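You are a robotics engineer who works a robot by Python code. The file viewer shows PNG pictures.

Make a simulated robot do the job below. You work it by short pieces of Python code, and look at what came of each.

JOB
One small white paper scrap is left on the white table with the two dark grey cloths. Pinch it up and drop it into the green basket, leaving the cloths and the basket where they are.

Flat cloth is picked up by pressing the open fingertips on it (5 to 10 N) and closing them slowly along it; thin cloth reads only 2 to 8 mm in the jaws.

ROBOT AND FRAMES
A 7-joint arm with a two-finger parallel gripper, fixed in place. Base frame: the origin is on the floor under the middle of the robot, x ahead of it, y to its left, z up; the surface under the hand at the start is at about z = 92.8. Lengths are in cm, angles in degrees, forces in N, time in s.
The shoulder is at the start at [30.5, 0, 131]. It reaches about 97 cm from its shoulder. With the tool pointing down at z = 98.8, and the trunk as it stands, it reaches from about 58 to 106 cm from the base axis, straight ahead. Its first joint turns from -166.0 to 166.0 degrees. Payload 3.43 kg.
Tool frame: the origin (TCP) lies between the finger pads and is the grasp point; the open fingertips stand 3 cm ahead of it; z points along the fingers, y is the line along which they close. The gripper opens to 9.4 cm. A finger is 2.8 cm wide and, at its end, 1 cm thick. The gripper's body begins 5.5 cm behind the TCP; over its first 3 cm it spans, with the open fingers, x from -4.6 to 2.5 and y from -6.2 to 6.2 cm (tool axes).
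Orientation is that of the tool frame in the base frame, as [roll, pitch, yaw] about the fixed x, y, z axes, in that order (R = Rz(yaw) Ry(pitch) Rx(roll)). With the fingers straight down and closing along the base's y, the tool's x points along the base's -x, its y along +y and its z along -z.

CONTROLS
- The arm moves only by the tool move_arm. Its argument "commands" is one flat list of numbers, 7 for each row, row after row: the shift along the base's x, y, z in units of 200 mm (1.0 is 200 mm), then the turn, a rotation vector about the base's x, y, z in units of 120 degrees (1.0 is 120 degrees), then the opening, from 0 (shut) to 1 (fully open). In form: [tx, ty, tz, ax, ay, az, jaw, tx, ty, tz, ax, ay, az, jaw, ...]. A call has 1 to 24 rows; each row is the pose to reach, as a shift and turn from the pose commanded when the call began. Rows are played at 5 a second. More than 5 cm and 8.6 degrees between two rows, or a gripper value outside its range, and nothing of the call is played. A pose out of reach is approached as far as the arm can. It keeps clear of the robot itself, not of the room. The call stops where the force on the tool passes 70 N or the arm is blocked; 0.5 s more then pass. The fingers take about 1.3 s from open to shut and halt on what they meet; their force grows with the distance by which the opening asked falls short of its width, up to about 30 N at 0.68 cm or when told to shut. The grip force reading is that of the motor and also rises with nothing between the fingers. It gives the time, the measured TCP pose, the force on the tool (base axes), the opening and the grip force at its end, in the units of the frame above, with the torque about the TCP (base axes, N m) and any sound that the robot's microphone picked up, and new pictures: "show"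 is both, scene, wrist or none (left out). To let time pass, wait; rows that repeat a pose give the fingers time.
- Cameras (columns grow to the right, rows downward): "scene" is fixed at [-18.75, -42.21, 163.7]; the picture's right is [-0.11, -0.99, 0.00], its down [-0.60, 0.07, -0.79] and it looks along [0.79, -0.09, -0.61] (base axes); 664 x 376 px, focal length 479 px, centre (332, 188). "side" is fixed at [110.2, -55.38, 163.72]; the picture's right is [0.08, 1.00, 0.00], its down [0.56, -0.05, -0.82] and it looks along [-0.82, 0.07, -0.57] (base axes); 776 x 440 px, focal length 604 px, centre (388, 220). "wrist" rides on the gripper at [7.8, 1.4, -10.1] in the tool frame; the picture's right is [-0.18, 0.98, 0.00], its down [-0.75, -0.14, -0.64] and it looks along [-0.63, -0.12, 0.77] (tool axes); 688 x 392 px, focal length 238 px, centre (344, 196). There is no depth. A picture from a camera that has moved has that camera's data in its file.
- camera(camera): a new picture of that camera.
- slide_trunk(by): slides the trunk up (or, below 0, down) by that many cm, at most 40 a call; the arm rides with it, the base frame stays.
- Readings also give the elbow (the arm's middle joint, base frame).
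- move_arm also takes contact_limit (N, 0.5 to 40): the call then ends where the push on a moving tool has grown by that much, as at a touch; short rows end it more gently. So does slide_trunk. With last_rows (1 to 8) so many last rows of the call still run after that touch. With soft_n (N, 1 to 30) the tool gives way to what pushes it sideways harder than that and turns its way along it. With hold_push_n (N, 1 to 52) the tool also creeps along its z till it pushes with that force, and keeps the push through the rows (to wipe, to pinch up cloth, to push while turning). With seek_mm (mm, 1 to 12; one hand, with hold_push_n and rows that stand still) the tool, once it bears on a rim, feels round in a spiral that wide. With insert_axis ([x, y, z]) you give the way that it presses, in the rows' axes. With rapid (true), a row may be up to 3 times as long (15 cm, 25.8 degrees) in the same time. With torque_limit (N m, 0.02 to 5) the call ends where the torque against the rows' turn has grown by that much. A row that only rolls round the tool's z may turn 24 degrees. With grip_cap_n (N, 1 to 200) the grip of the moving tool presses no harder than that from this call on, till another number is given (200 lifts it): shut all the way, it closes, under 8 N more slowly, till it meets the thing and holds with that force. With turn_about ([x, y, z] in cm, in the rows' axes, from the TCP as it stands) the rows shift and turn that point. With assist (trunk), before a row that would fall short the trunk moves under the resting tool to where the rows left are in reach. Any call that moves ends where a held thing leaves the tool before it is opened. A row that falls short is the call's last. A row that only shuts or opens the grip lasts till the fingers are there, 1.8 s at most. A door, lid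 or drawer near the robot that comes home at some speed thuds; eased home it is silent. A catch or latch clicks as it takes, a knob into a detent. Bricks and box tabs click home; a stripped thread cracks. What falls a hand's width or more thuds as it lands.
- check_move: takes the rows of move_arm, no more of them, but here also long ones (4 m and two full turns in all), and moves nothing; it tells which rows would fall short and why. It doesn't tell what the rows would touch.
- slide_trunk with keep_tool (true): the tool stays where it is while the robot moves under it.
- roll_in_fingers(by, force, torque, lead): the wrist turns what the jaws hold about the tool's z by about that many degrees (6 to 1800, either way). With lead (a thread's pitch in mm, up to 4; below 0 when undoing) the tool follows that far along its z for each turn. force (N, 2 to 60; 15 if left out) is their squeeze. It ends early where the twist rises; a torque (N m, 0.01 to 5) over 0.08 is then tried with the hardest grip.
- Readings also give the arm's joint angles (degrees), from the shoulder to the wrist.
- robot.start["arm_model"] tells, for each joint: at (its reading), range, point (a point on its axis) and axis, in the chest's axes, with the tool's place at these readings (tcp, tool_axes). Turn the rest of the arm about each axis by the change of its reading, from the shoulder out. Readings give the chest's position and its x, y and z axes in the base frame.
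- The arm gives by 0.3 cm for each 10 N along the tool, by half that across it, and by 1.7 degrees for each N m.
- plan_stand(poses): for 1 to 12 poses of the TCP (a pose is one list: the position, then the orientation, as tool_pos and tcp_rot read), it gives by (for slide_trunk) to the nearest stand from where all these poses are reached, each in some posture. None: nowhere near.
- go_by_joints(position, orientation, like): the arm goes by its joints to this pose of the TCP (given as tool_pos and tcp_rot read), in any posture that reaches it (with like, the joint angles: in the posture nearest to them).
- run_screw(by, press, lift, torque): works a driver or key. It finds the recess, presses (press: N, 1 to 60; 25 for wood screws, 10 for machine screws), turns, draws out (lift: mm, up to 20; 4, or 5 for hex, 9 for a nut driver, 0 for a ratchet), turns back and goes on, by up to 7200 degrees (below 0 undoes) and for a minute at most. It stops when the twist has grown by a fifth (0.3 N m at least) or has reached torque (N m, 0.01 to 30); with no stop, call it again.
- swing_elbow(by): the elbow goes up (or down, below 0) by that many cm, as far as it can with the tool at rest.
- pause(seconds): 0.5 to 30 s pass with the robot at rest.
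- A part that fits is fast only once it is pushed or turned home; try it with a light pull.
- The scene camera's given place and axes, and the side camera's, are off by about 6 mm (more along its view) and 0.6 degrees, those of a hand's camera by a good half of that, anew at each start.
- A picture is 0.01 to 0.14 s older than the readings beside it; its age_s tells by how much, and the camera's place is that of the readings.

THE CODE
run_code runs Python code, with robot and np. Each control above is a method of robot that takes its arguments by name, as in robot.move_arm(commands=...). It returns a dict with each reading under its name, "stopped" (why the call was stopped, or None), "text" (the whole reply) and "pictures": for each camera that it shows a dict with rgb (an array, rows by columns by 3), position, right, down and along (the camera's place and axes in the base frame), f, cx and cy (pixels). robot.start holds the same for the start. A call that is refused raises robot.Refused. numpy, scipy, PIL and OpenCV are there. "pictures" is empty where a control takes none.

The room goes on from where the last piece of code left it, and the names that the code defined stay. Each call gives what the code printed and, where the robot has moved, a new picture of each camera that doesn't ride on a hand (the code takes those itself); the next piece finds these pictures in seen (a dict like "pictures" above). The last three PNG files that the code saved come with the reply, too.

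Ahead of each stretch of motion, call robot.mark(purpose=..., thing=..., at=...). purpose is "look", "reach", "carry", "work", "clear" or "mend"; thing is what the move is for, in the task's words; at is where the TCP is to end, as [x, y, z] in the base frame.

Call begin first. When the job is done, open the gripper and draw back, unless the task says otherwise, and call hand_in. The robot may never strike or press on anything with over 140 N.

Request:
begin()

```text
The code runs in /workdir/runs/start0.
t: 0.0
tool_pos: [52.57, -24.03, 135.24]
tcp_rot: [-180.0, -0.2, -180.0]
ft_force: [-0.3, 0.2, -0.4]
torque: [-0.02, 0.01, 0.0]
width: 9.41
finger_force: 0.0
joint angles: [-13.7, 105.8, 55.3, 127.4, -124.7, -105.7, -123.6]
elbow: [68.1, 6.17, 143.98]
trunk travel left (down, up): [-42.5, 6.5]
chest position: [30.73, 0.05, 130.88]
chest axes: [[1.0, 0.0002, -0.0015], [-0.0002, 1.0, 0.0], [0.0015, 0.0, 1.0]]
at 0 s; pictures: scene, side
```

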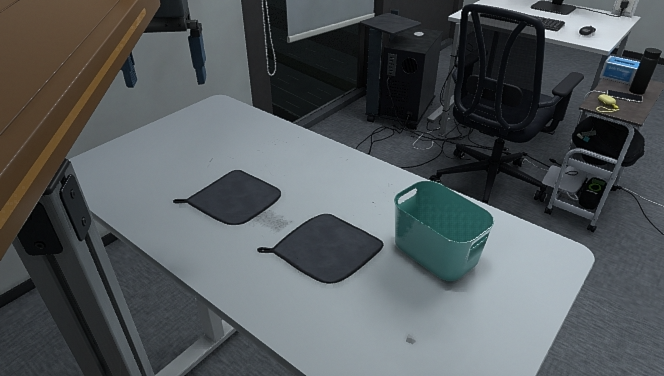

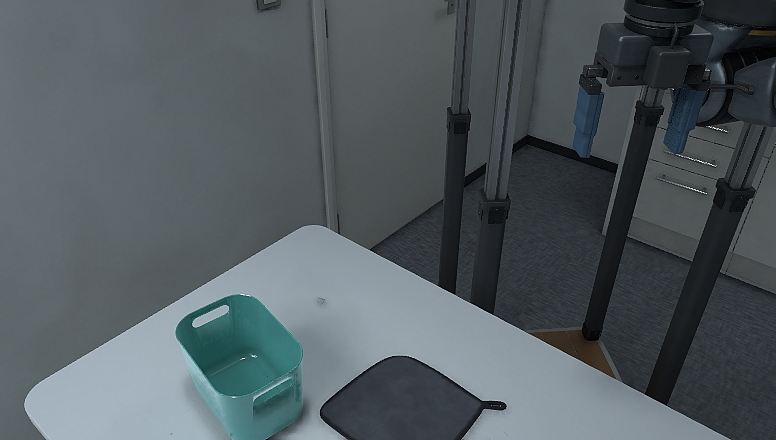

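```python
from PIL import Image
import cv2
print(robot.start.keys())
P=robot.start['pictures']
print(P.keys())
for k,v in P.items():
    print(k,{a:b for a,b in v.items() if a!='rgb'})
w=robot.camera(camera='wrist')
print(w['text'])
W=w['pictures']['wrist']
print({a:b for a,b in W.items() if a!='rgb'})
Image.fromarray(W['rgb']).resize((1376,784),Image.LANCZOS).save('w0.png')
Image.fromarray(P['scene']['rgb']).resize((1992,1128),Image.LANCZOS).save('sc0.png')
Image.fromarray(P['side']['rgb']).resize((1940,1100),Image.LANCZOS).save('si0.png')
print(robot.start['arm_model'])
```

```text
dict_keys(['stopped', 'text', 't', 'tool_pos', 'tcp_rot', 'ft_force', 'torque', 'width', 'finger_force', 'joint angles', 'elbow', 'trunk travel left (down, up)', 'chest position', 'chest axes', 'pictures', 'arm_model'])
dict_keys(['scene', 'wrist', 'side'])
scene {'position': array([-18.75, -42.21, 163.7 ]), 'right': array([-0.1113, -0.9938,  0.    ]), 'down': array([-0.6034,  0.0676, -0.7946]), 'along': array([ 0.7896, -0.0884, -0.6072]), 'f': 479.4, 'cx': 332.0, 'cy': 188.0, 'age_s': 0.103}
wrist {'position': array([ 44.66, -22.51, 145.27]), 'right': array([ 0.1829,  0.9831, -0.0012]), 'down': array([ 0.7553, -0.1397,  0.6403]), 'along': array([ 0.6293, -0.1181, -0.7681]), 'f': 238.2, 'cx': 344.0, 'cy': 196.0, 'age_s': 0.035}
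side {'position': array([110.2 , -55.38, 163.72]), 'right': array([0.0823, 0.9966, 0.    ]), 'down': array([ 0.5632, -0.0465, -0.825 ]), 'along': array([-0.8222,  0.0679, -0.5651]), 'f': 604.4, 'cx': 388.0, 'cy': 220.0, 'age_s': 0.11}
taken
{'position': array([ 44.66, -22.51, 145.27]), 'right': array([ 0.1829,  0.9831, -0.0012]), 'down': array([ 0.7553, -0.1397,  0.6403]), 'along': array([ 0.6293, -0.1181, -0.7681]), 'f': 238.2, 'cx': 344.0, 'cy': 196.0, 'age_s': 0.035}
{'at': [-13.67, 105.76, 55.33, 127.43, -124.69, -105.65, -123.63], 'range': [[-164.0, 164.0], [-84.0, 124.0], [-147.0, 147.0], [2.0, 147.0], [-164.0, 164.0], [-115.0, 115.0], [-172.0, 172.0]], 'point': [[-0.21, 0.0, 10.13], [-0.2, 0.0, 0.13], [11.1, 2.75, 3.43], [37.62, 5.9, 13.27], [34.53, -4.54, 18.49], [21.56, -24.02, 25.02], [21.58, -24.02, 18.02]], 'axis': [[0.0015, 0.0, -1.0], [0.2363, -0.9717, 0.0003], [0.9347, 0.2275, 0.273], [0.3527, -0.5, -0.7909], [-0.5336, -0.8018, 0.2689], [-0.8328, 0.5536, -0.0018], [0.002, -0.0002, -1.0]], 'slides': [False, False, False, False, False, False, False], 'tcp': [21.61, -24.02, 4.52], 'tool_axes': [[-1.0, -0.0003, -0.002], [-0.0003, 1.0, -0.0002], [0.002, -0.0002, -1.0]]}
at 0 s; pictures: w0.png, sc0.png, si0.png
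```

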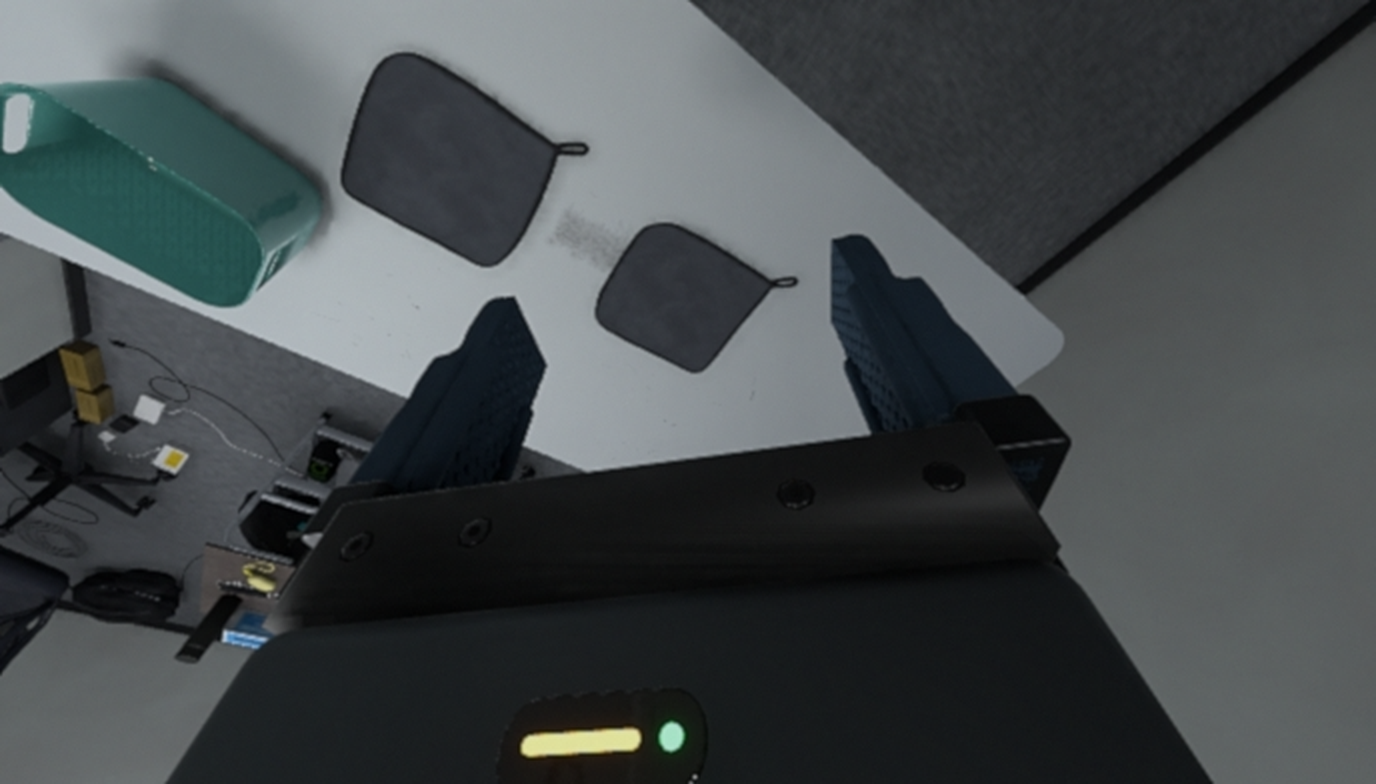

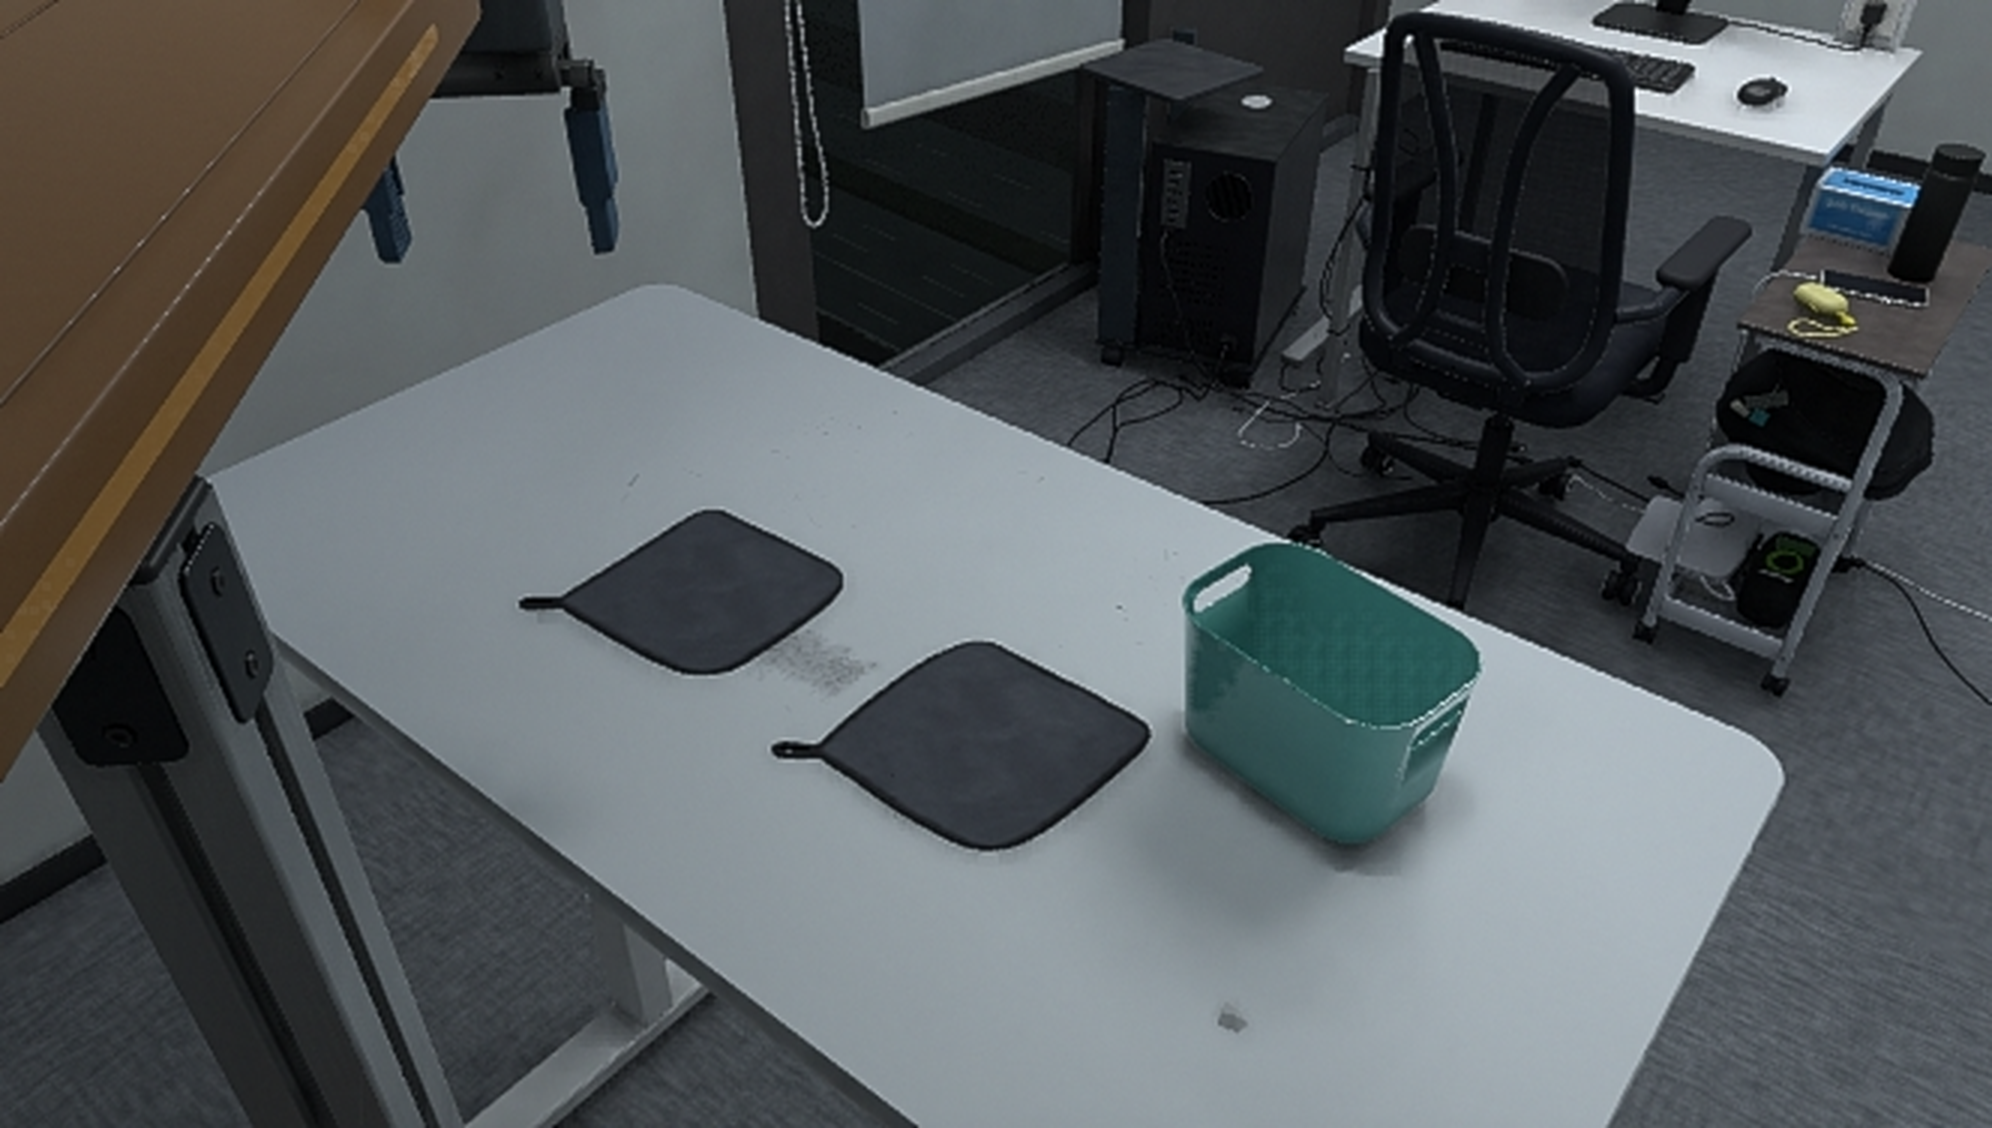

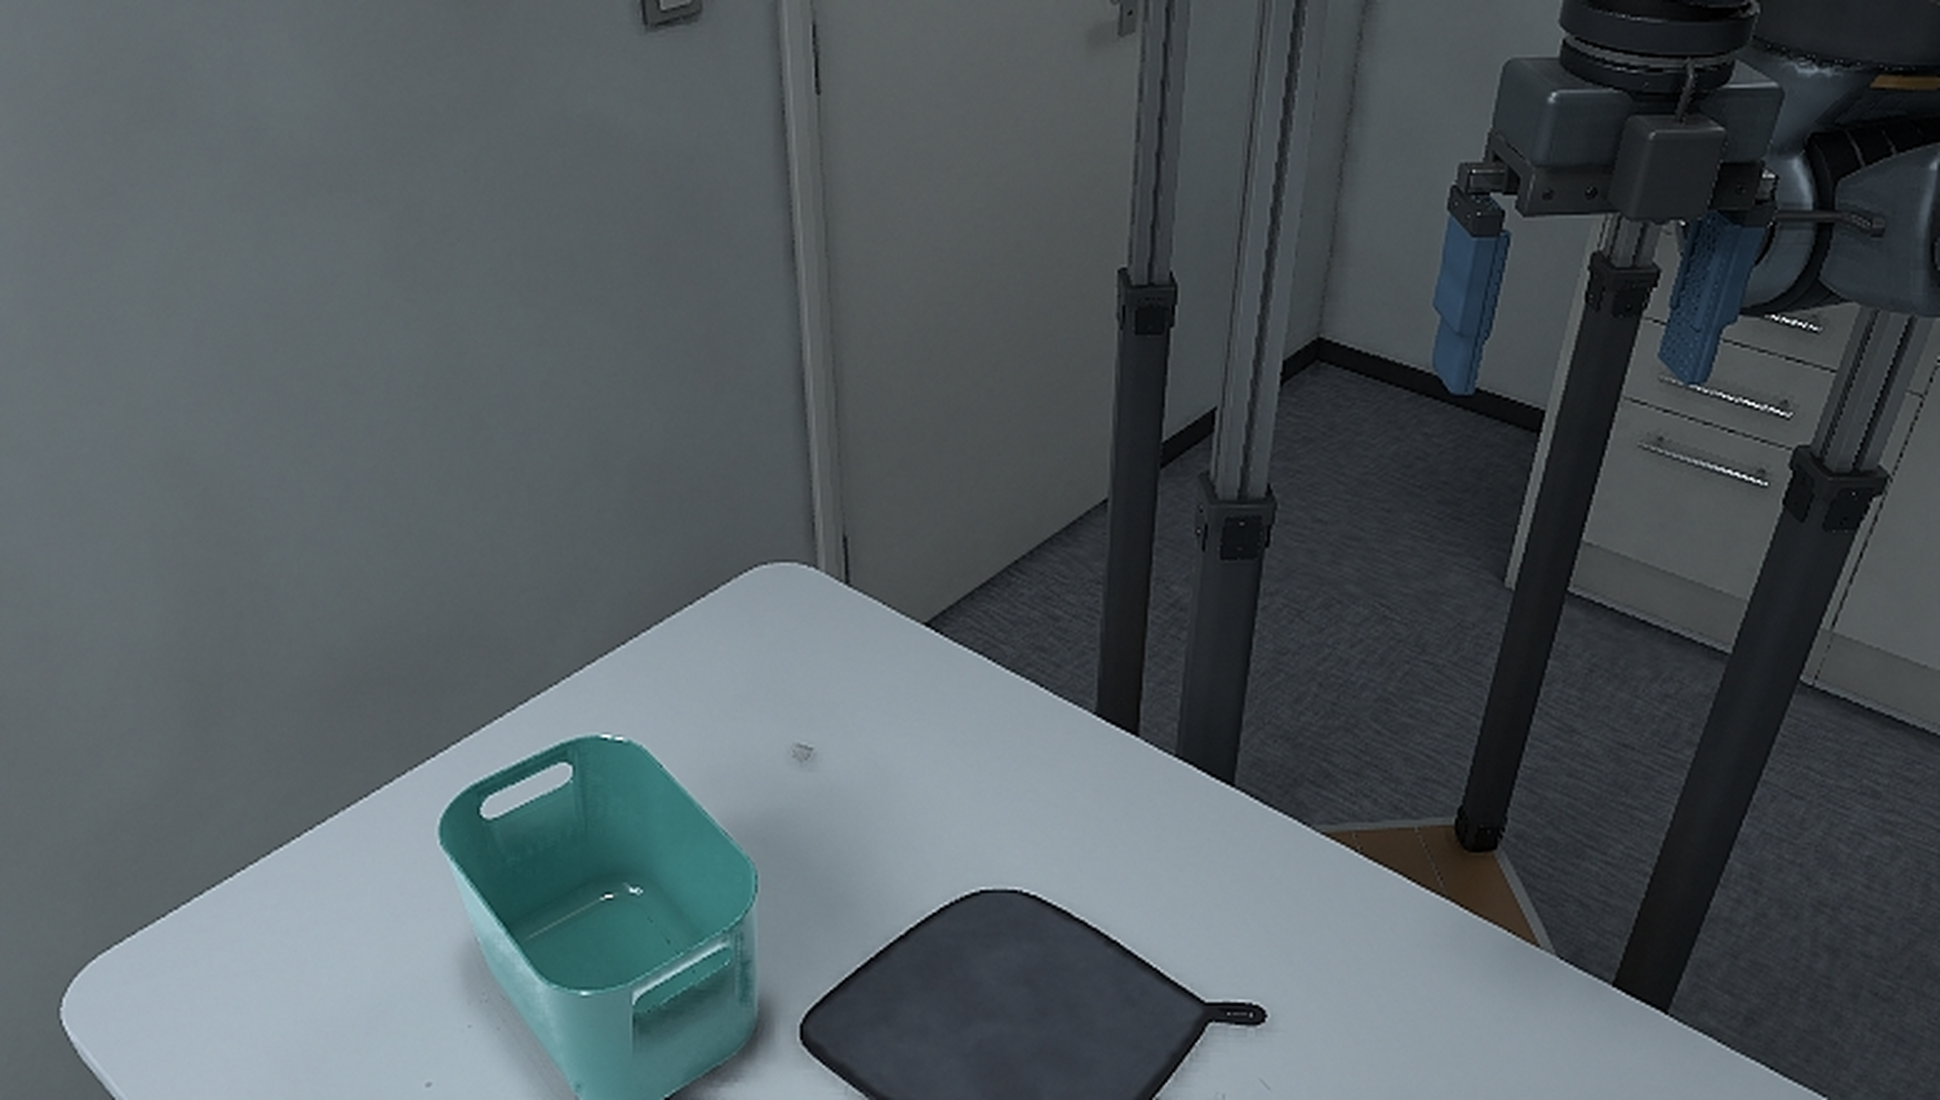

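```python
def ray(c,u,v):
    d=np.array(c['along'])+np.array(c['right'])*(u-c['cx'])/c['f']+np.array(c['down'])*(v-c['cy'])/c['f']
    return np.array(c['position'],float),d/np.linalg.norm(d)
def onz(c,u,v,z):
    p,d=ray(c,u,v); return p+d*(z-p[2])/d[2]
def tri(*obs):
    A=np.zeros((3,3));b=np.zeros(3);R=[]
    for c,u,v in obs:
        p,d=ray(c,u,v);M=np.eye(3)-np.outer(d,d);A+=M;b+=M@p;R.append((M,p))
    x=np.linalg.solve(A,b)
    return x.round(2),[round(float(np.linalg.norm(M@(x-p))),2) for M,p in R]
def proj(c,x):
    d=np.array(x)-c['position'];z=d@c['along']
    return c['cx']+c['f']*(d@c['right'])/z, c['cy']+c['f']*(d@c['down'])/z
def crop(c,u,v,r,s,name=None,stretch=False):
    im=c['rgb'] if isinstance(c,dict) else c
    a=im[max(0,v-r):v+r,max(0,u-r):u+r].astype(float)
    if stretch:
        a=(a-a.min())/(a.max()-a.min())*255
    I=Image.fromarray(a.astype(np.uint8)).resize((a.shape[1]*s,a.shape[0]*s),Image.BICUBIC)
    if name: I.save(name)
    return I
S=P['scene'];D=P['side']
print('scrap',tri((S,410.5,339.5),(D,321,301)), onz(S,410.5,339.5,93),onz(D,321,301,93))
print('loop tip',tri((S,773/3,749/3),(D,1266/2.5,1015/2.5),(W,588/2,149/2)))
print('cloth corner',tri((S,823/3,750/3),(D,1207/2.5,1012/2.5),(W,557/2,150/2)))
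print('loop2 tip',tri((S,520/3,603/3),(W,797/2,282/2)))
def avg(cam,n=6):
    L=[robot.camera(camera=cam)['pictures'][cam] for i in range(n)]
    c=dict(L[0]);c['rgb']=np.mean([l['rgb'].astype(float) for l in L],0).astype(np.uint8);return c
Sa=avg('scene');Da=avg('side')
a=crop(Sa,410,339,20,20,stretch=True);b=crop(Da,321,301,20,20,stretch=True)
I=Image.new('RGB',(1600,800));I.paste(a,(0,0));I.paste(b,(800,0));I.save('c.png')
```

```text
scrap (array([ 29.78, -60.98,  91.95]), [0.42, 0.42]) [ 29.08202305 -61.13628392  93.        ] [ 31.08770934 -60.48867204  93.        ]
loop tip (array([ 54.8 , -34.39,  92.28]), [0.34, 0.74, 0.42])
cloth corner (array([ 54.3 , -37.71,  92.23]), [0.49, 0.71, 0.26])
loop2 tip (array([ 73.54, -14.51,  92.04]), [0.08, 0.08])
at 0 s; pictures: c.png
```

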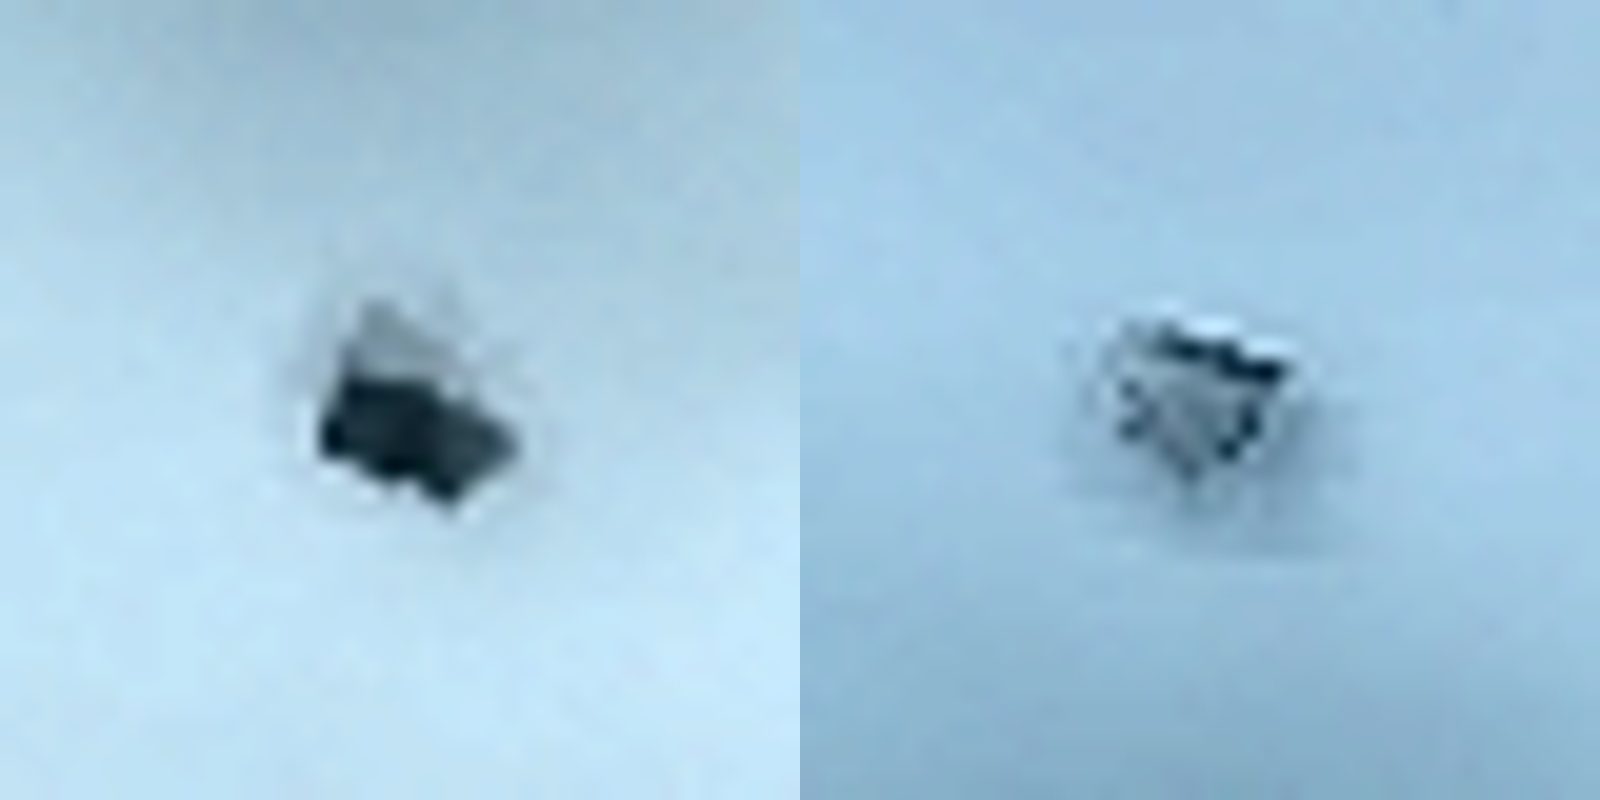

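```python
rimS=np.array([(1185,600),(1195,580),(1250,548),(1285,543),(1320,553),(1400,595),(1455,628),(1480,660),(1470,685),(1420,718),(1385,728),(1340,718),(1260,665),(1200,625)])/3
rimD=np.array([(440,830),(450,800),(480,778),(570,740),(605,735),(640,748),(700,810),(750,862),(757,890),(740,925),(690,955),(620,990),(580,993),(545,978),(490,905),(450,858)])/2.5
import matplotlib; matplotlib.use('Agg')
import matplotlib.pyplot as plt
fig,ax=plt.subplots(2,3,figsize=(15,10))
for a,z in zip(ax.flat,[101,102,103,104,105,106]):
    A=np.array([onz(S,u,v,z) for u,v in rimS]);B=np.array([onz(D,u,v,z) for u,v in rimD])
    a.plot(A[:,0],A[:,1],'r.-');a.plot(B[:,0],B[:,1],'b.-');a.set_title(z);a.axis('equal');a.grid()
plt.savefig('rim.png')
for u,v in [(1120,735),(1205,780),(1640,1000),(785,562),(62,1010),(1800,1090)]:
    print(onz(D,u/2.5,v/2.5,92.3).round(1))
```

```text
Traceback (most recent call last):
  File "code3", line 4, in <module>
    import matplotlib; matplotlib.use('Agg')
    ^^^^^^^^^^^^^^^^^
ModuleNotFoundError: No module named 'matplotlib'
at 0 s; pictures: none, as the robot has not moved
```

```python
can=np.full((1000,1500,3),255,np.uint8)
for i,z in enumerate([101,102,103,104,105,106]):
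    ox,oy=(i%3)*500,(i//3)*500
    A=np.array([onz(S,u,v,z) for u,v in rimS]);B=np.array([onz(D,u,v,z) for u,v in rimD])
    f=lambda Q:np.c_[ox+(Q[:,0]-35)*14,oy+(-50-Q[:,1])*14].astype(np.int32)
    cv2.polylines(can,[f(A)],True,(255,0,0),2);cv2.polylines(can,[f(B)],True,(0,0,255),2)
    cv2.putText(can,str(z),(ox+10,oy+30),0,1,(0,0,0),2)
    print(z,((A.min(0)+A.max(0))/2).round(1),((B.min(0)+B.max(0))/2).round(1),np.ptp(A,axis=0).round(1),np.ptp(B,axis=0).round(1))
Image.fromarray(can).save('rim.png')
for u,v in [(1120,735),(1205,780),(1640,1000),(785,562),(62,1010),(1800,1090)]:
    print(onz(D,u/2.5,v/2.5,92.3).round(1))
```

```text
101 [ 53.1 -72.9 101. ] [ 47.4 -71.5 101. ] [19.6 18.   0. ] [20.1 18.4  0. ]
102 [ 52.  -72.4 102. ] [ 48.4 -71.3 102. ] [19.3 17.7  0. ] [19.8 18.1  0. ]
103 [ 50.8 -72.  103. ] [ 49.4 -71.  103. ] [19.  17.4  0. ] [19.4 17.8  0. ]
104 [ 49.7 -71.5 104. ] [ 50.4 -70.8 104. ] [18.7 17.1  0. ] [19.1 17.5  0. ]
105 [ 48.5 -71.  105. ] [ 51.4 -70.5 105. ] [18.4 16.9  0. ] [18.8 17.2  0. ]
106 [ 47.4 -70.5 106. ] [ 52.4 -70.2 106. ] [18.1 16.6  0. ] [18.5 17.   0. ]
[ 30.3 -38.1  92.3]
[ 35.4 -33.1  92.3]
[ 55.8 -11.7  92.3]
[  6.8 -62.2  92.3]
[  48.9 -103.1   92.3]
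[62.4 -5.7 92.3]
at 0 s; pictures: rim.png
```

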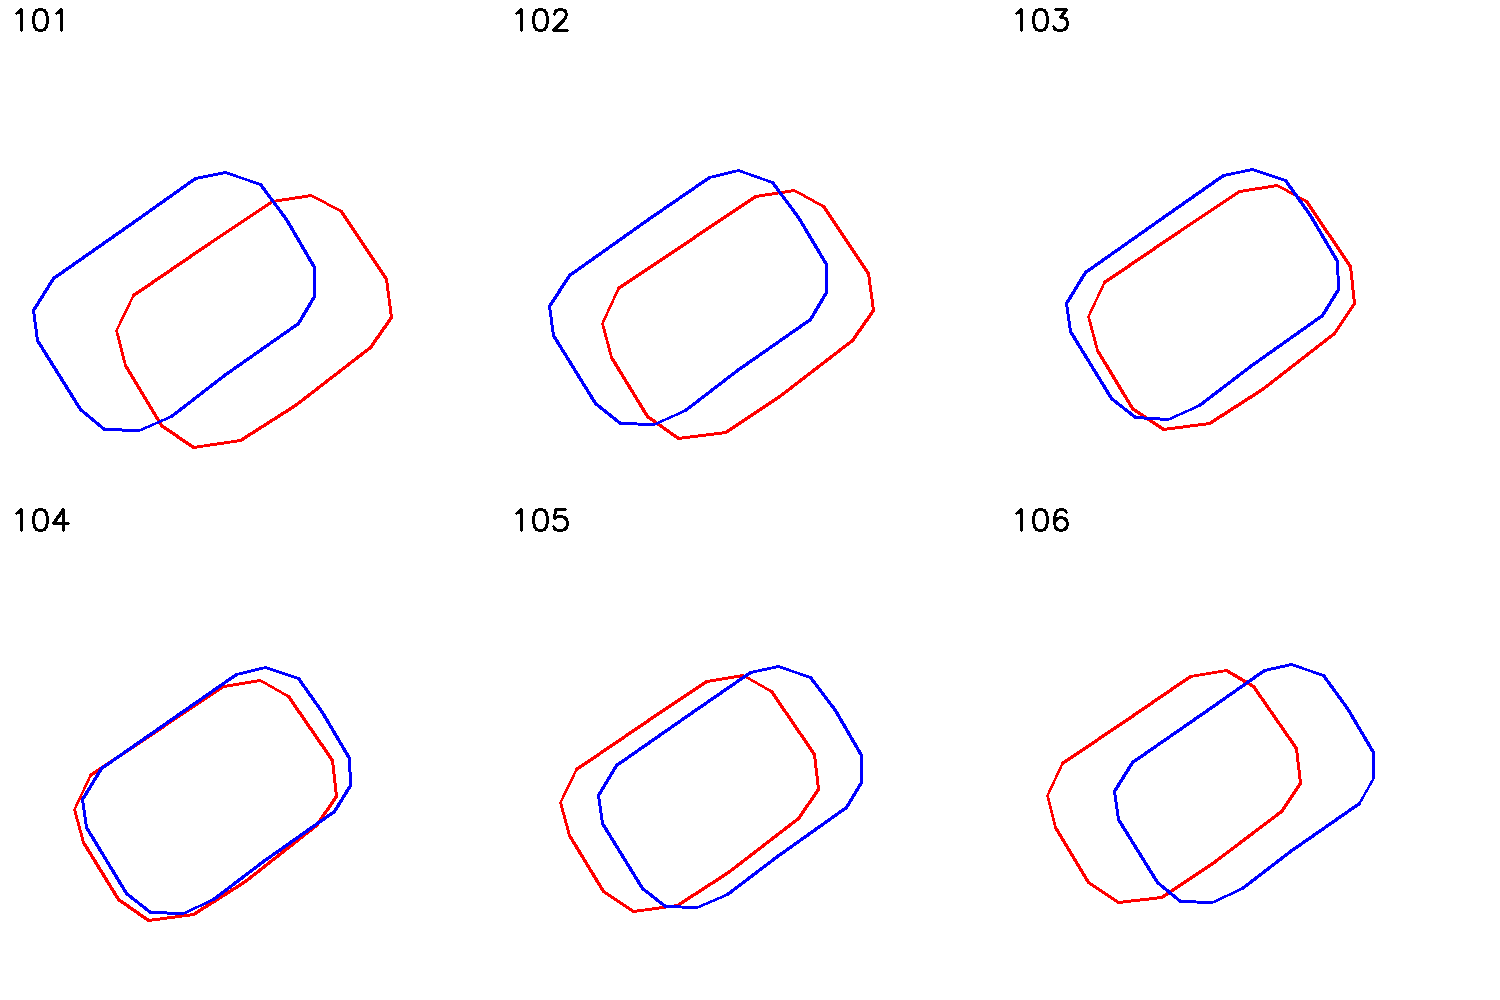

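```python
from scipy.spatial.transform import Rotation as Rot
def Rdown(yaw): return Rot.from_euler('z',yaw,degrees=True)*Rot.from_euler('xyz',[180,0,180],degrees=True)
cmd_p=np.array(robot.start['tool_pos'],float);cmd_R=Rot.from_euler('xyz',robot.start['tcp_rot'],degrees=True);cmd_j=1.0
def row(p,R,j):
    return list((np.array(p)-cmd_p)/20)+list((R*cmd_R.inv()).as_rotvec(degrees=True)/120)+[j]
for yaw in [0,-30,-50,-70]:
    R=Rdown(yaw)
    rows=row([30,-61,106],R,.5)+row([30,-61,95.3],R,.5)+row([33,-63,112],R,.5)+row([50,-71,112],R,.5)+row([50,-71,104],R,.5)
    r=robot.check_move(commands=rows)
    print(yaw,r['text'])
```

```text
0 every row is in reach
-30 every row is in reach
-50 every row is in reach
-70 every row is in reach
at 0 s; pictures: scene, side
```

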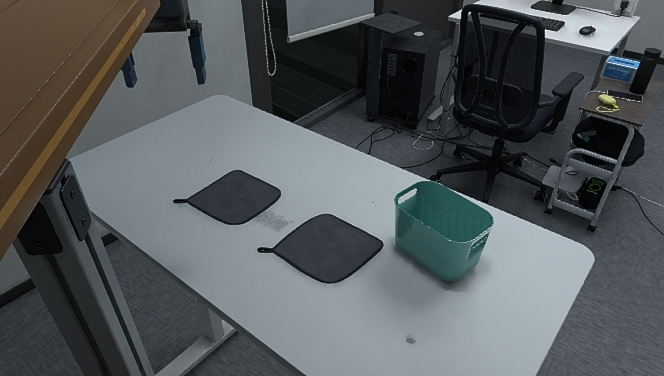

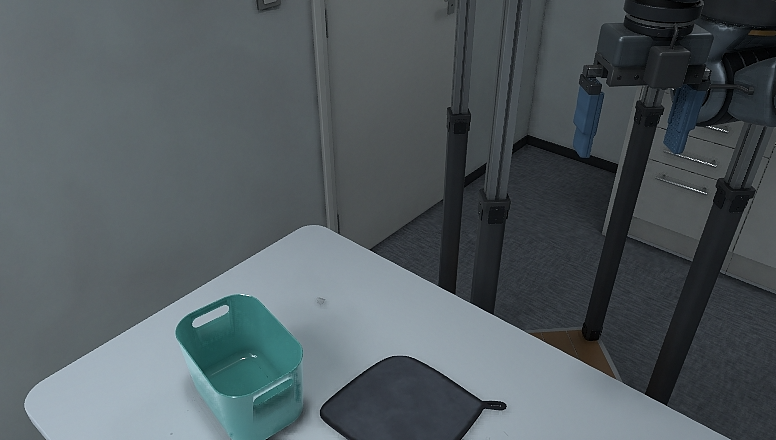

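```python
from scipy.spatial.transform import Slerp
def go(way,R1=None,j1=None,n=None,step=3.6,show='wrist',jspan=(0,1),**kw):
    """smooth move through a Bezier curve of control points"""
    global cmd_p,cmd_R,cmd_j
    C=[cmd_p]+[np.array(w,float) for w in way]
    R1=cmd_R if R1 is None else R1; j1=cmd_j if j1 is None else j1
    def bez(t):
        Q=list(C)
        while len(Q)>1: Q=[a*(1-t)+b*t for a,b in zip(Q[:-1],Q[1:])]
        return Q[0]
    T=np.linspace(0,1,300);B=np.array([bez(t) for t in T]);L=np.r_[0,np.cumsum(np.linalg.norm(np.diff(B,axis=0),axis=1))]
    ang=np.degrees((R1*cmd_R.inv()).magnitude())
    if n is None: n=int(max(3,np.ceil(1.5*L[-1]/step),np.ceil(1.5*ang/7)))
    n=min(n,24)
    sl=Slerp([0,1],Rot.concatenate([cmd_R,R1]));rows=[]
    for i in range(1,n+1):
        t=i/n;s=t*t*(3-2*t)
        p=bez(np.interp(s*L[-1],L,T)) if L[-1]>1e-6 else C[-1]
        js=np.clip((t-jspan[0])/(jspan[1]-jspan[0]),0,1)
        rows+=row(p,sl(s),cmd_j+(j1-cmd_j)*js)
    r=robot.move_arm(commands=[float(x) for x in rows],show=show,**kw)
    if r['stopped']:
        cmd_p=np.array(r['tool_pos'],float)
    else: cmd_p=C[-1]
    cmd_R=R1;cmd_j=j1
    print(r['text'])
    return r
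robot.mark(purpose='reach',thing='white paper scrap',at=[29.9,-61,103])
r=go([[36,-52,128],[29.9,-61,103]],Rdown(-45),0.55,step=4.0)
W1=avg('wrist',4)
Image.fromarray(W1['rgb']).resize((1376,784),Image.LANCZOS).save('w1.png')
print(proj(W1,[29.8,-61,92.5]))
```

```text
t: 5.9
tool_pos: [29.63, -60.93, 103.11]
tcp_rot: [179.8, 0.0, 135.1]
ft_force: [-0.4, 0.4, -0.4]
torque: [0.02, -0.02, -0.02]
width: 5.17
finger_force: 0.1
joint angles: [51.4, 88.4, 98.4, 85.2, -89.1, -81.6, -91.9]
elbow: [52.81, -33.74, 129.31]
joints allow a turn about the tool's z of: [260.0, -80.0]
trunk travel left (down, up): [-42.5, 6.5]
chest position: [30.61, -0.12, 130.67]
chest axes: [[1.0, 0.0, -0.0012], [0.0, 1.0, 0.001], [0.0012, -0.001, 1.0]]
(np.float64(345.7478159552139), np.float64(115.1666697904411))
at 6 s; pictures: scene, side, w1.png
```

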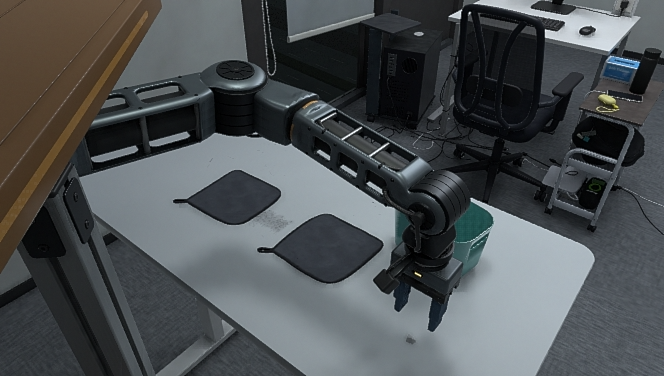

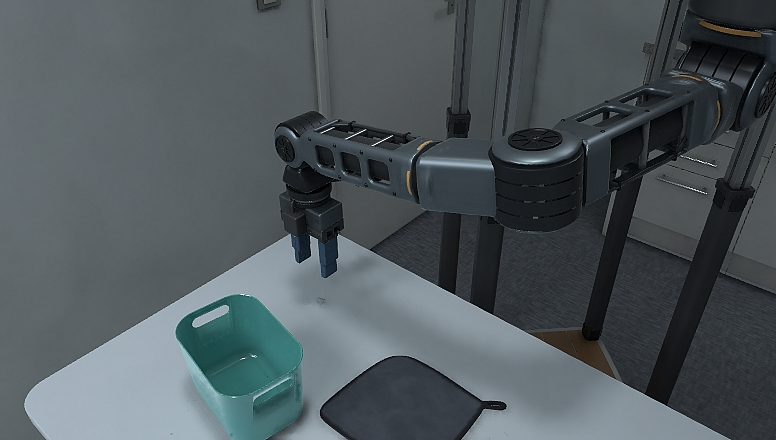

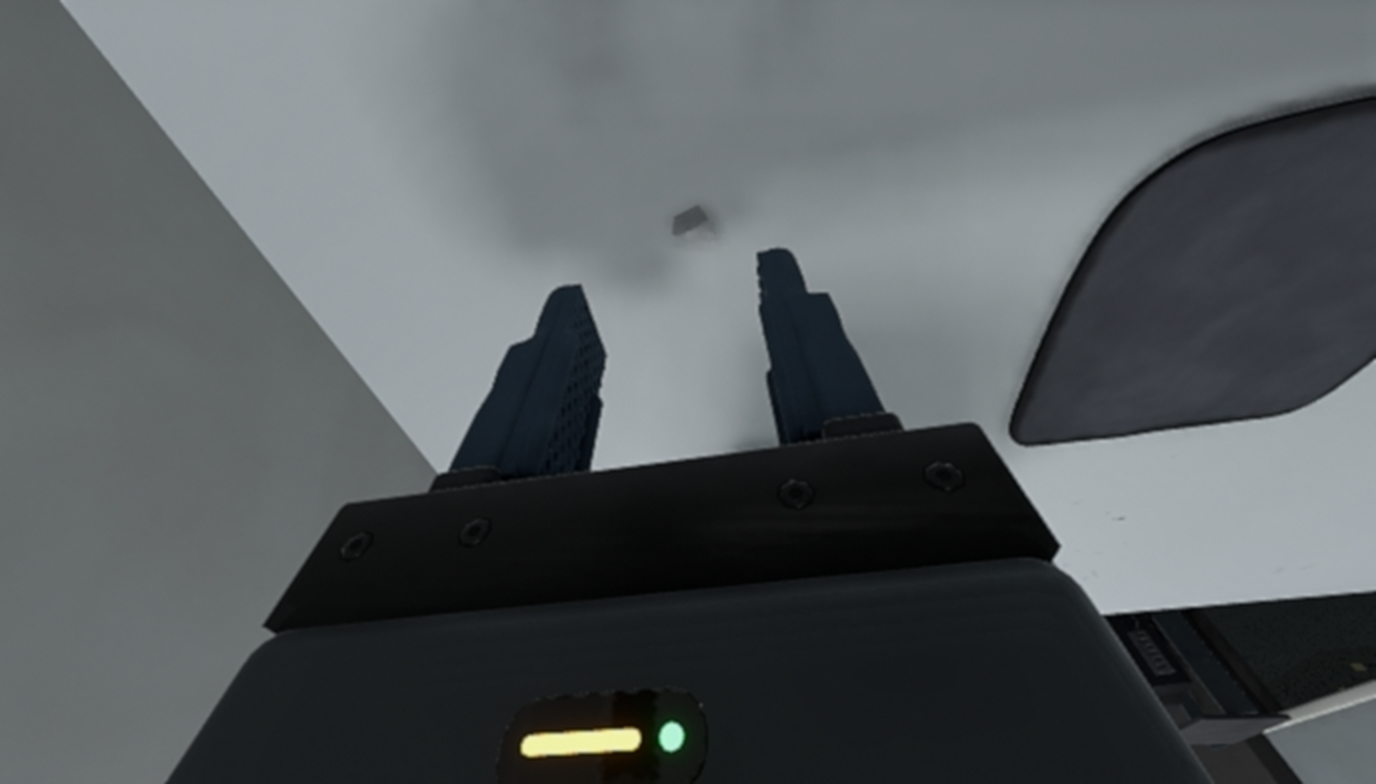

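```python
W1=avg('wrist',10);S1=avg('scene',8);D1=avg('side',8)
a=crop(W1,346,112,20,20,stretch=True);b=crop(S1,410,339,20,20,stretch=True)
I=Image.new('RGB',(1600,800));I.paste(a,(0,0));I.paste(b,(800,0));I.save('c.png')
print(tri((W1,346,112),(S,410.5,339.3),(D,321,301)))
print(tri((W1,346,112),(D,321,301)),tri((W1,346,112),(S,410.5,339.3)))
for z in (92.3,92.8,93.3): print(onz(W1,346,112,z))
a=crop(S1,420,315,40,10);b=crop(D1,316,268,40,10)
I=Image.new('RGB',(1600,800));I.paste(a,(0,0));I.paste(b,(800,0));I.save('f.png')
tp=np.array(r['tool_pos']);Rm=Rot.from_euler('xyz',r['tcp_rot'],degrees=True).as_matrix()
for sy in (-1,1):
    x=tp+Rm@np.array([0,sy*(5.17/2+.5),3])
    print(x.round(2),np.round(proj(S1,x),1),np.round(proj(D1,x),1),np.round(proj(W1,x),1))
```

```text
(array([ 29.79, -60.96,  91.96]), [0.04, 0.45, 0.41])
(array([ 29.8 , -60.74,  91.93]), [0.18, 0.18]) (array([ 29.84, -61.21,  91.84]), [0.24, 0.24])
[ 29.70199003 -60.8176558   92.3       ]
[ 29.59168346 -60.6659862   92.8       ]
[ 29.48137689 -60.5143166   93.3       ]
[ 27.46 -63.11 100.1 ] [429.3 320.3] [303.2 256.5] [298.3 166.3]
[ 31.81 -58.74 100.12] [396.7 301.2] [328.9 271.2] [394.4 150.9]
at 6 s; pictures: c.png, f.png
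```

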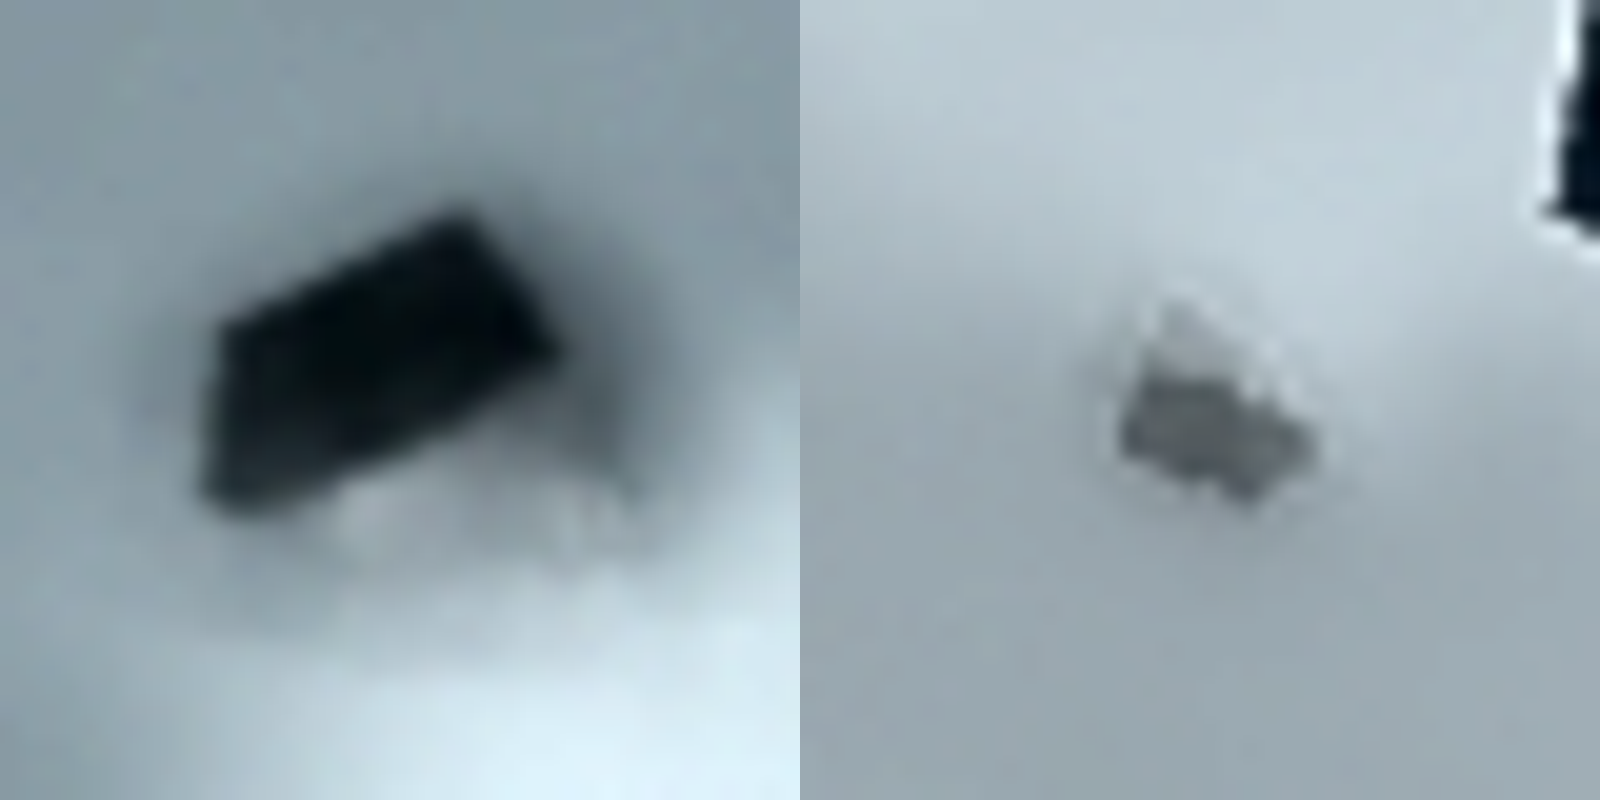

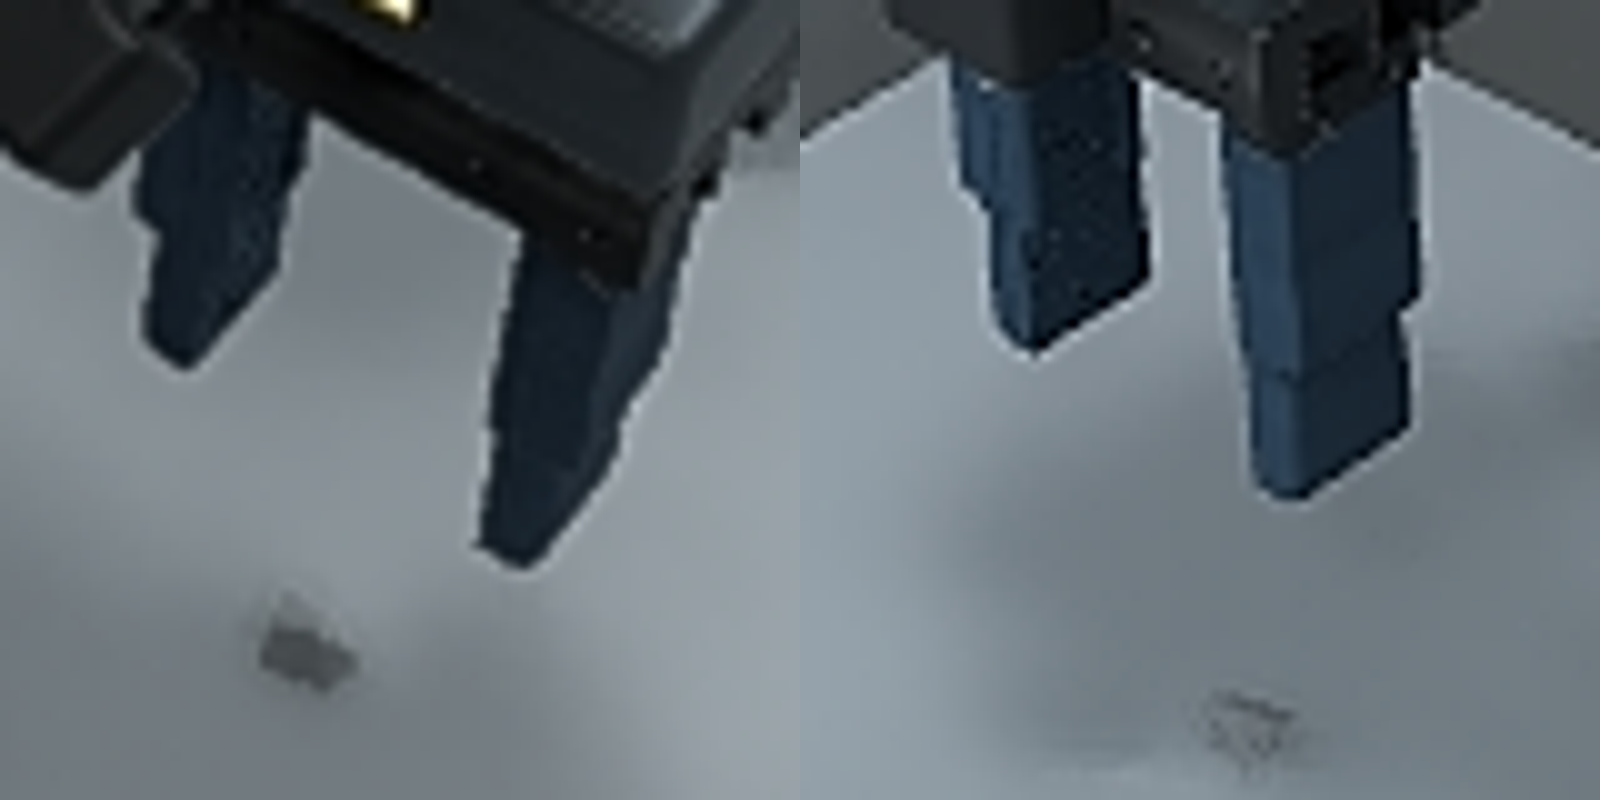

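```python
for sy in (-1,1):
  for sx in (1,-1):
    x=tp+Rm@np.array([sx*1.4,sy*(5.17/2),3])
    print(sy,sx,x.round(2),np.round(proj(S1,x),1),np.round(proj(D1,x),1),np.round(proj(W1,x),1))
im=cv2.resize(W1['rgb'][100:220,260:430],None,fx=8,fy=8,interpolation=cv2.INTER_CUBIC)
im=np.clip((im/255.)**0.6*255,0,255).astype(np.uint8)
for sy in (-1,1):
  for sx in (1,-1):
    for dy in (0,1):
      u,v=proj(W1,tp+Rm@np.array([sx*1.4,sy*(5.17/2+dy),3]));cv2.circle(im,(int((u-260)*8),int((v-100)*8)),4,(255,0,0),-1)
Image.fromarray(im).save('wf.png')
pw={'A':(337,108.3),'B':(349.3,102.3),'C':(354,109.8),'D':(336.3,117),'E':(357.8,117.5)}
ps={'A':(412.5,344.3),'B':(406,341.5),'C':(407.3,338),'D':(416,341.3),'E':(408.8,334.3)}
for k in pw: print(k,tri((W1,*pw[k]),(S1,ps[k][0]-5.5,ps[k][1]-4.5)),onz(W1,*pw[k],92.8).round(2))
print(tri((S1,410.5-5.5,339.3-4.5),(D1,320,298.5)))
```

```text
-1 1 [ 26.82 -61.77 100.1 ] [422.2 324.4] [311.2 253.8] [299.2 145.9]
-1 -1 [ 28.8  -63.74 100.1 ] [430.9 313.2] [299.2 261.5] [311.6 182.2]
1 1 [ 30.47 -58.1  100.12] [394.7 308. ] [332.7 265.9] [384.5 131.3]
1 -1 [ 32.45 -60.08 100.12] [403.7 297.5] [320.7 274.1] [387.8 170.7]
A (array([ 28.58, -60.42,  93.8 ]), [0.1, 0.1]) [ 28.78 -60.84  92.8 ]
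B (array([ 29.09, -59.4 ,  94.03]), [0.11, 0.11]) [ 29.35 -59.84  92.8 ]
C (array([ 29.74, -59.73,  94.02]), [0.06, 0.06]) [ 30.05 -60.12  92.8 ]
D (array([ 28.88, -61.01,  94.1 ]), [0.04, 0.04]) [ 29.15 -61.51  92.8 ]
E (array([ 30.34, -60.07,  94.17]), [0.01, 0.01]) [ 30.72 -60.48  92.8 ]
(array([ 30.25, -60.58,  92.81]), [0.11, 0.11])
at 6 s; pictures: wf.png
```

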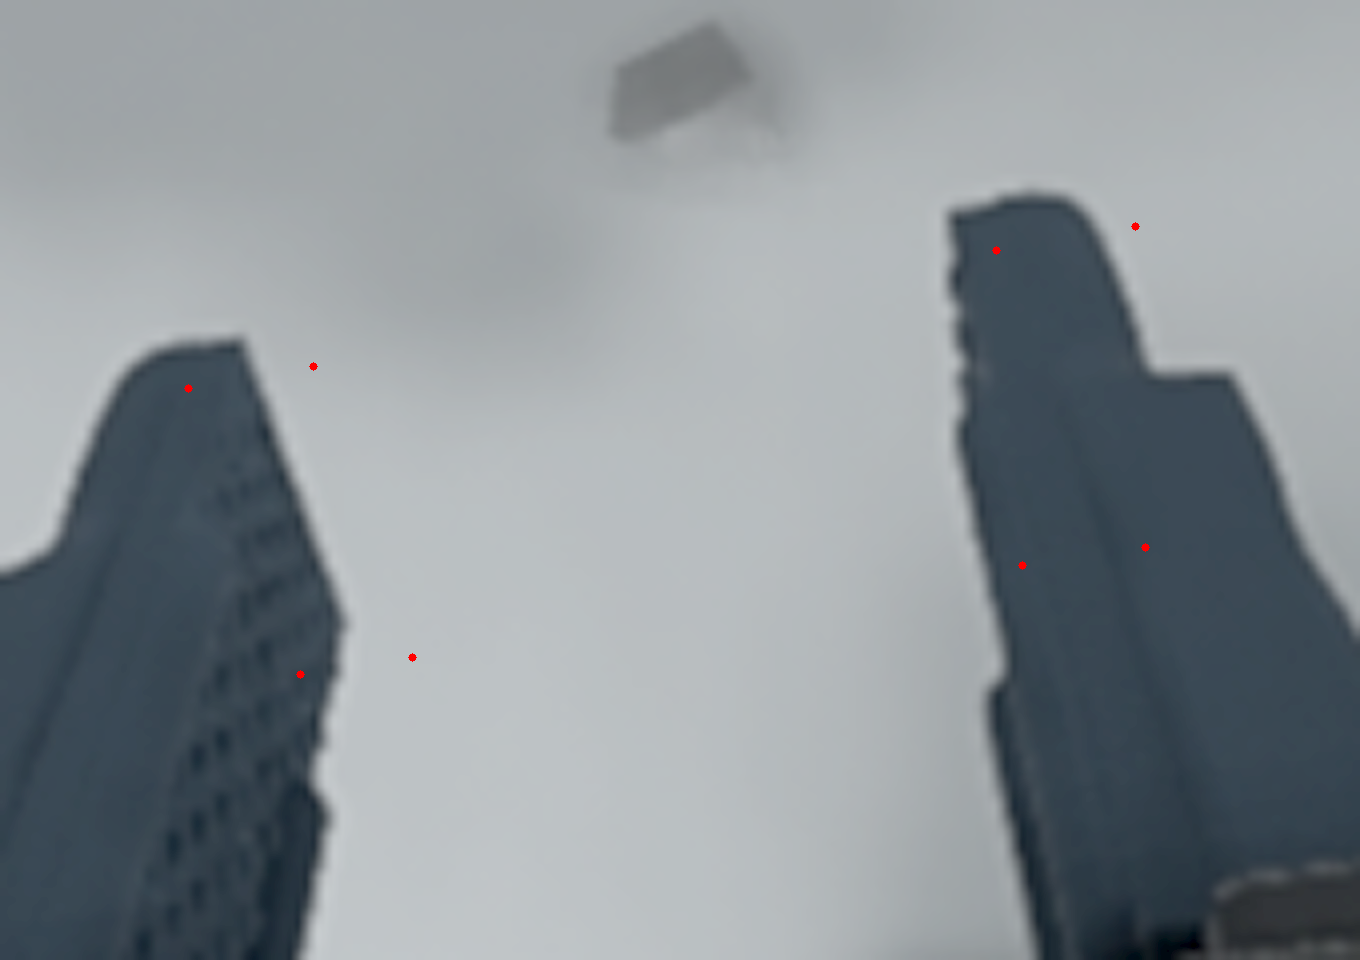

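```python
robot.mark(purpose='reach',thing='white paper scrap',at=[30.15,-60.55,95.8])
r=go([[30.42,-60.62,100],[30.42,-60.62,97.1]],None,0.43,n=5)
W2=avg('wrist',8);S2=avg('scene',6);D2=avg('side',6)
im=cv2.resize(W2['rgb'][100:220,260:430],None,fx=8,fy=8,interpolation=cv2.INTER_CUBIC)
im=np.clip((im/255.)**0.6*255,0,255).astype(np.uint8)
Image.fromarray(im).save('wf.png')
a=crop(S2,412,335,40,10);b=crop(D2,320,290,40,10)
I=Image.new('RGB',(1600,800));I.paste(a,(0,0));I.paste(b,(800,0));I.save('f.png')
```

```text
t: 7.6
tool_pos: [30.15, -60.64, 97.18]
tcp_rot: [179.7, 0.1, 135.1]
ft_force: [-0.2, 0.8, -0.6]
torque: [0.0, -0.03, 0.0]
width: 4.52
finger_force: 0.1
joint angles: [51.4, 83.5, 101.8, 83.8, -84.4, -77.8, -91.5]
elbow: [52.48, -33.74, 125.63]
joints allow a turn about the tool's z of: [260.0, -80.0]
trunk travel left (down, up): [-42.5, 6.5]
chest position: [30.71, -0.09, 130.96]
chest axes: [[1.0, 0.0, -0.0012], [0.0, 1.0, 0.001], [0.0012, -0.001, 1.0]]
at 8 s; pictures: scene, side, wf.png, f.png
```

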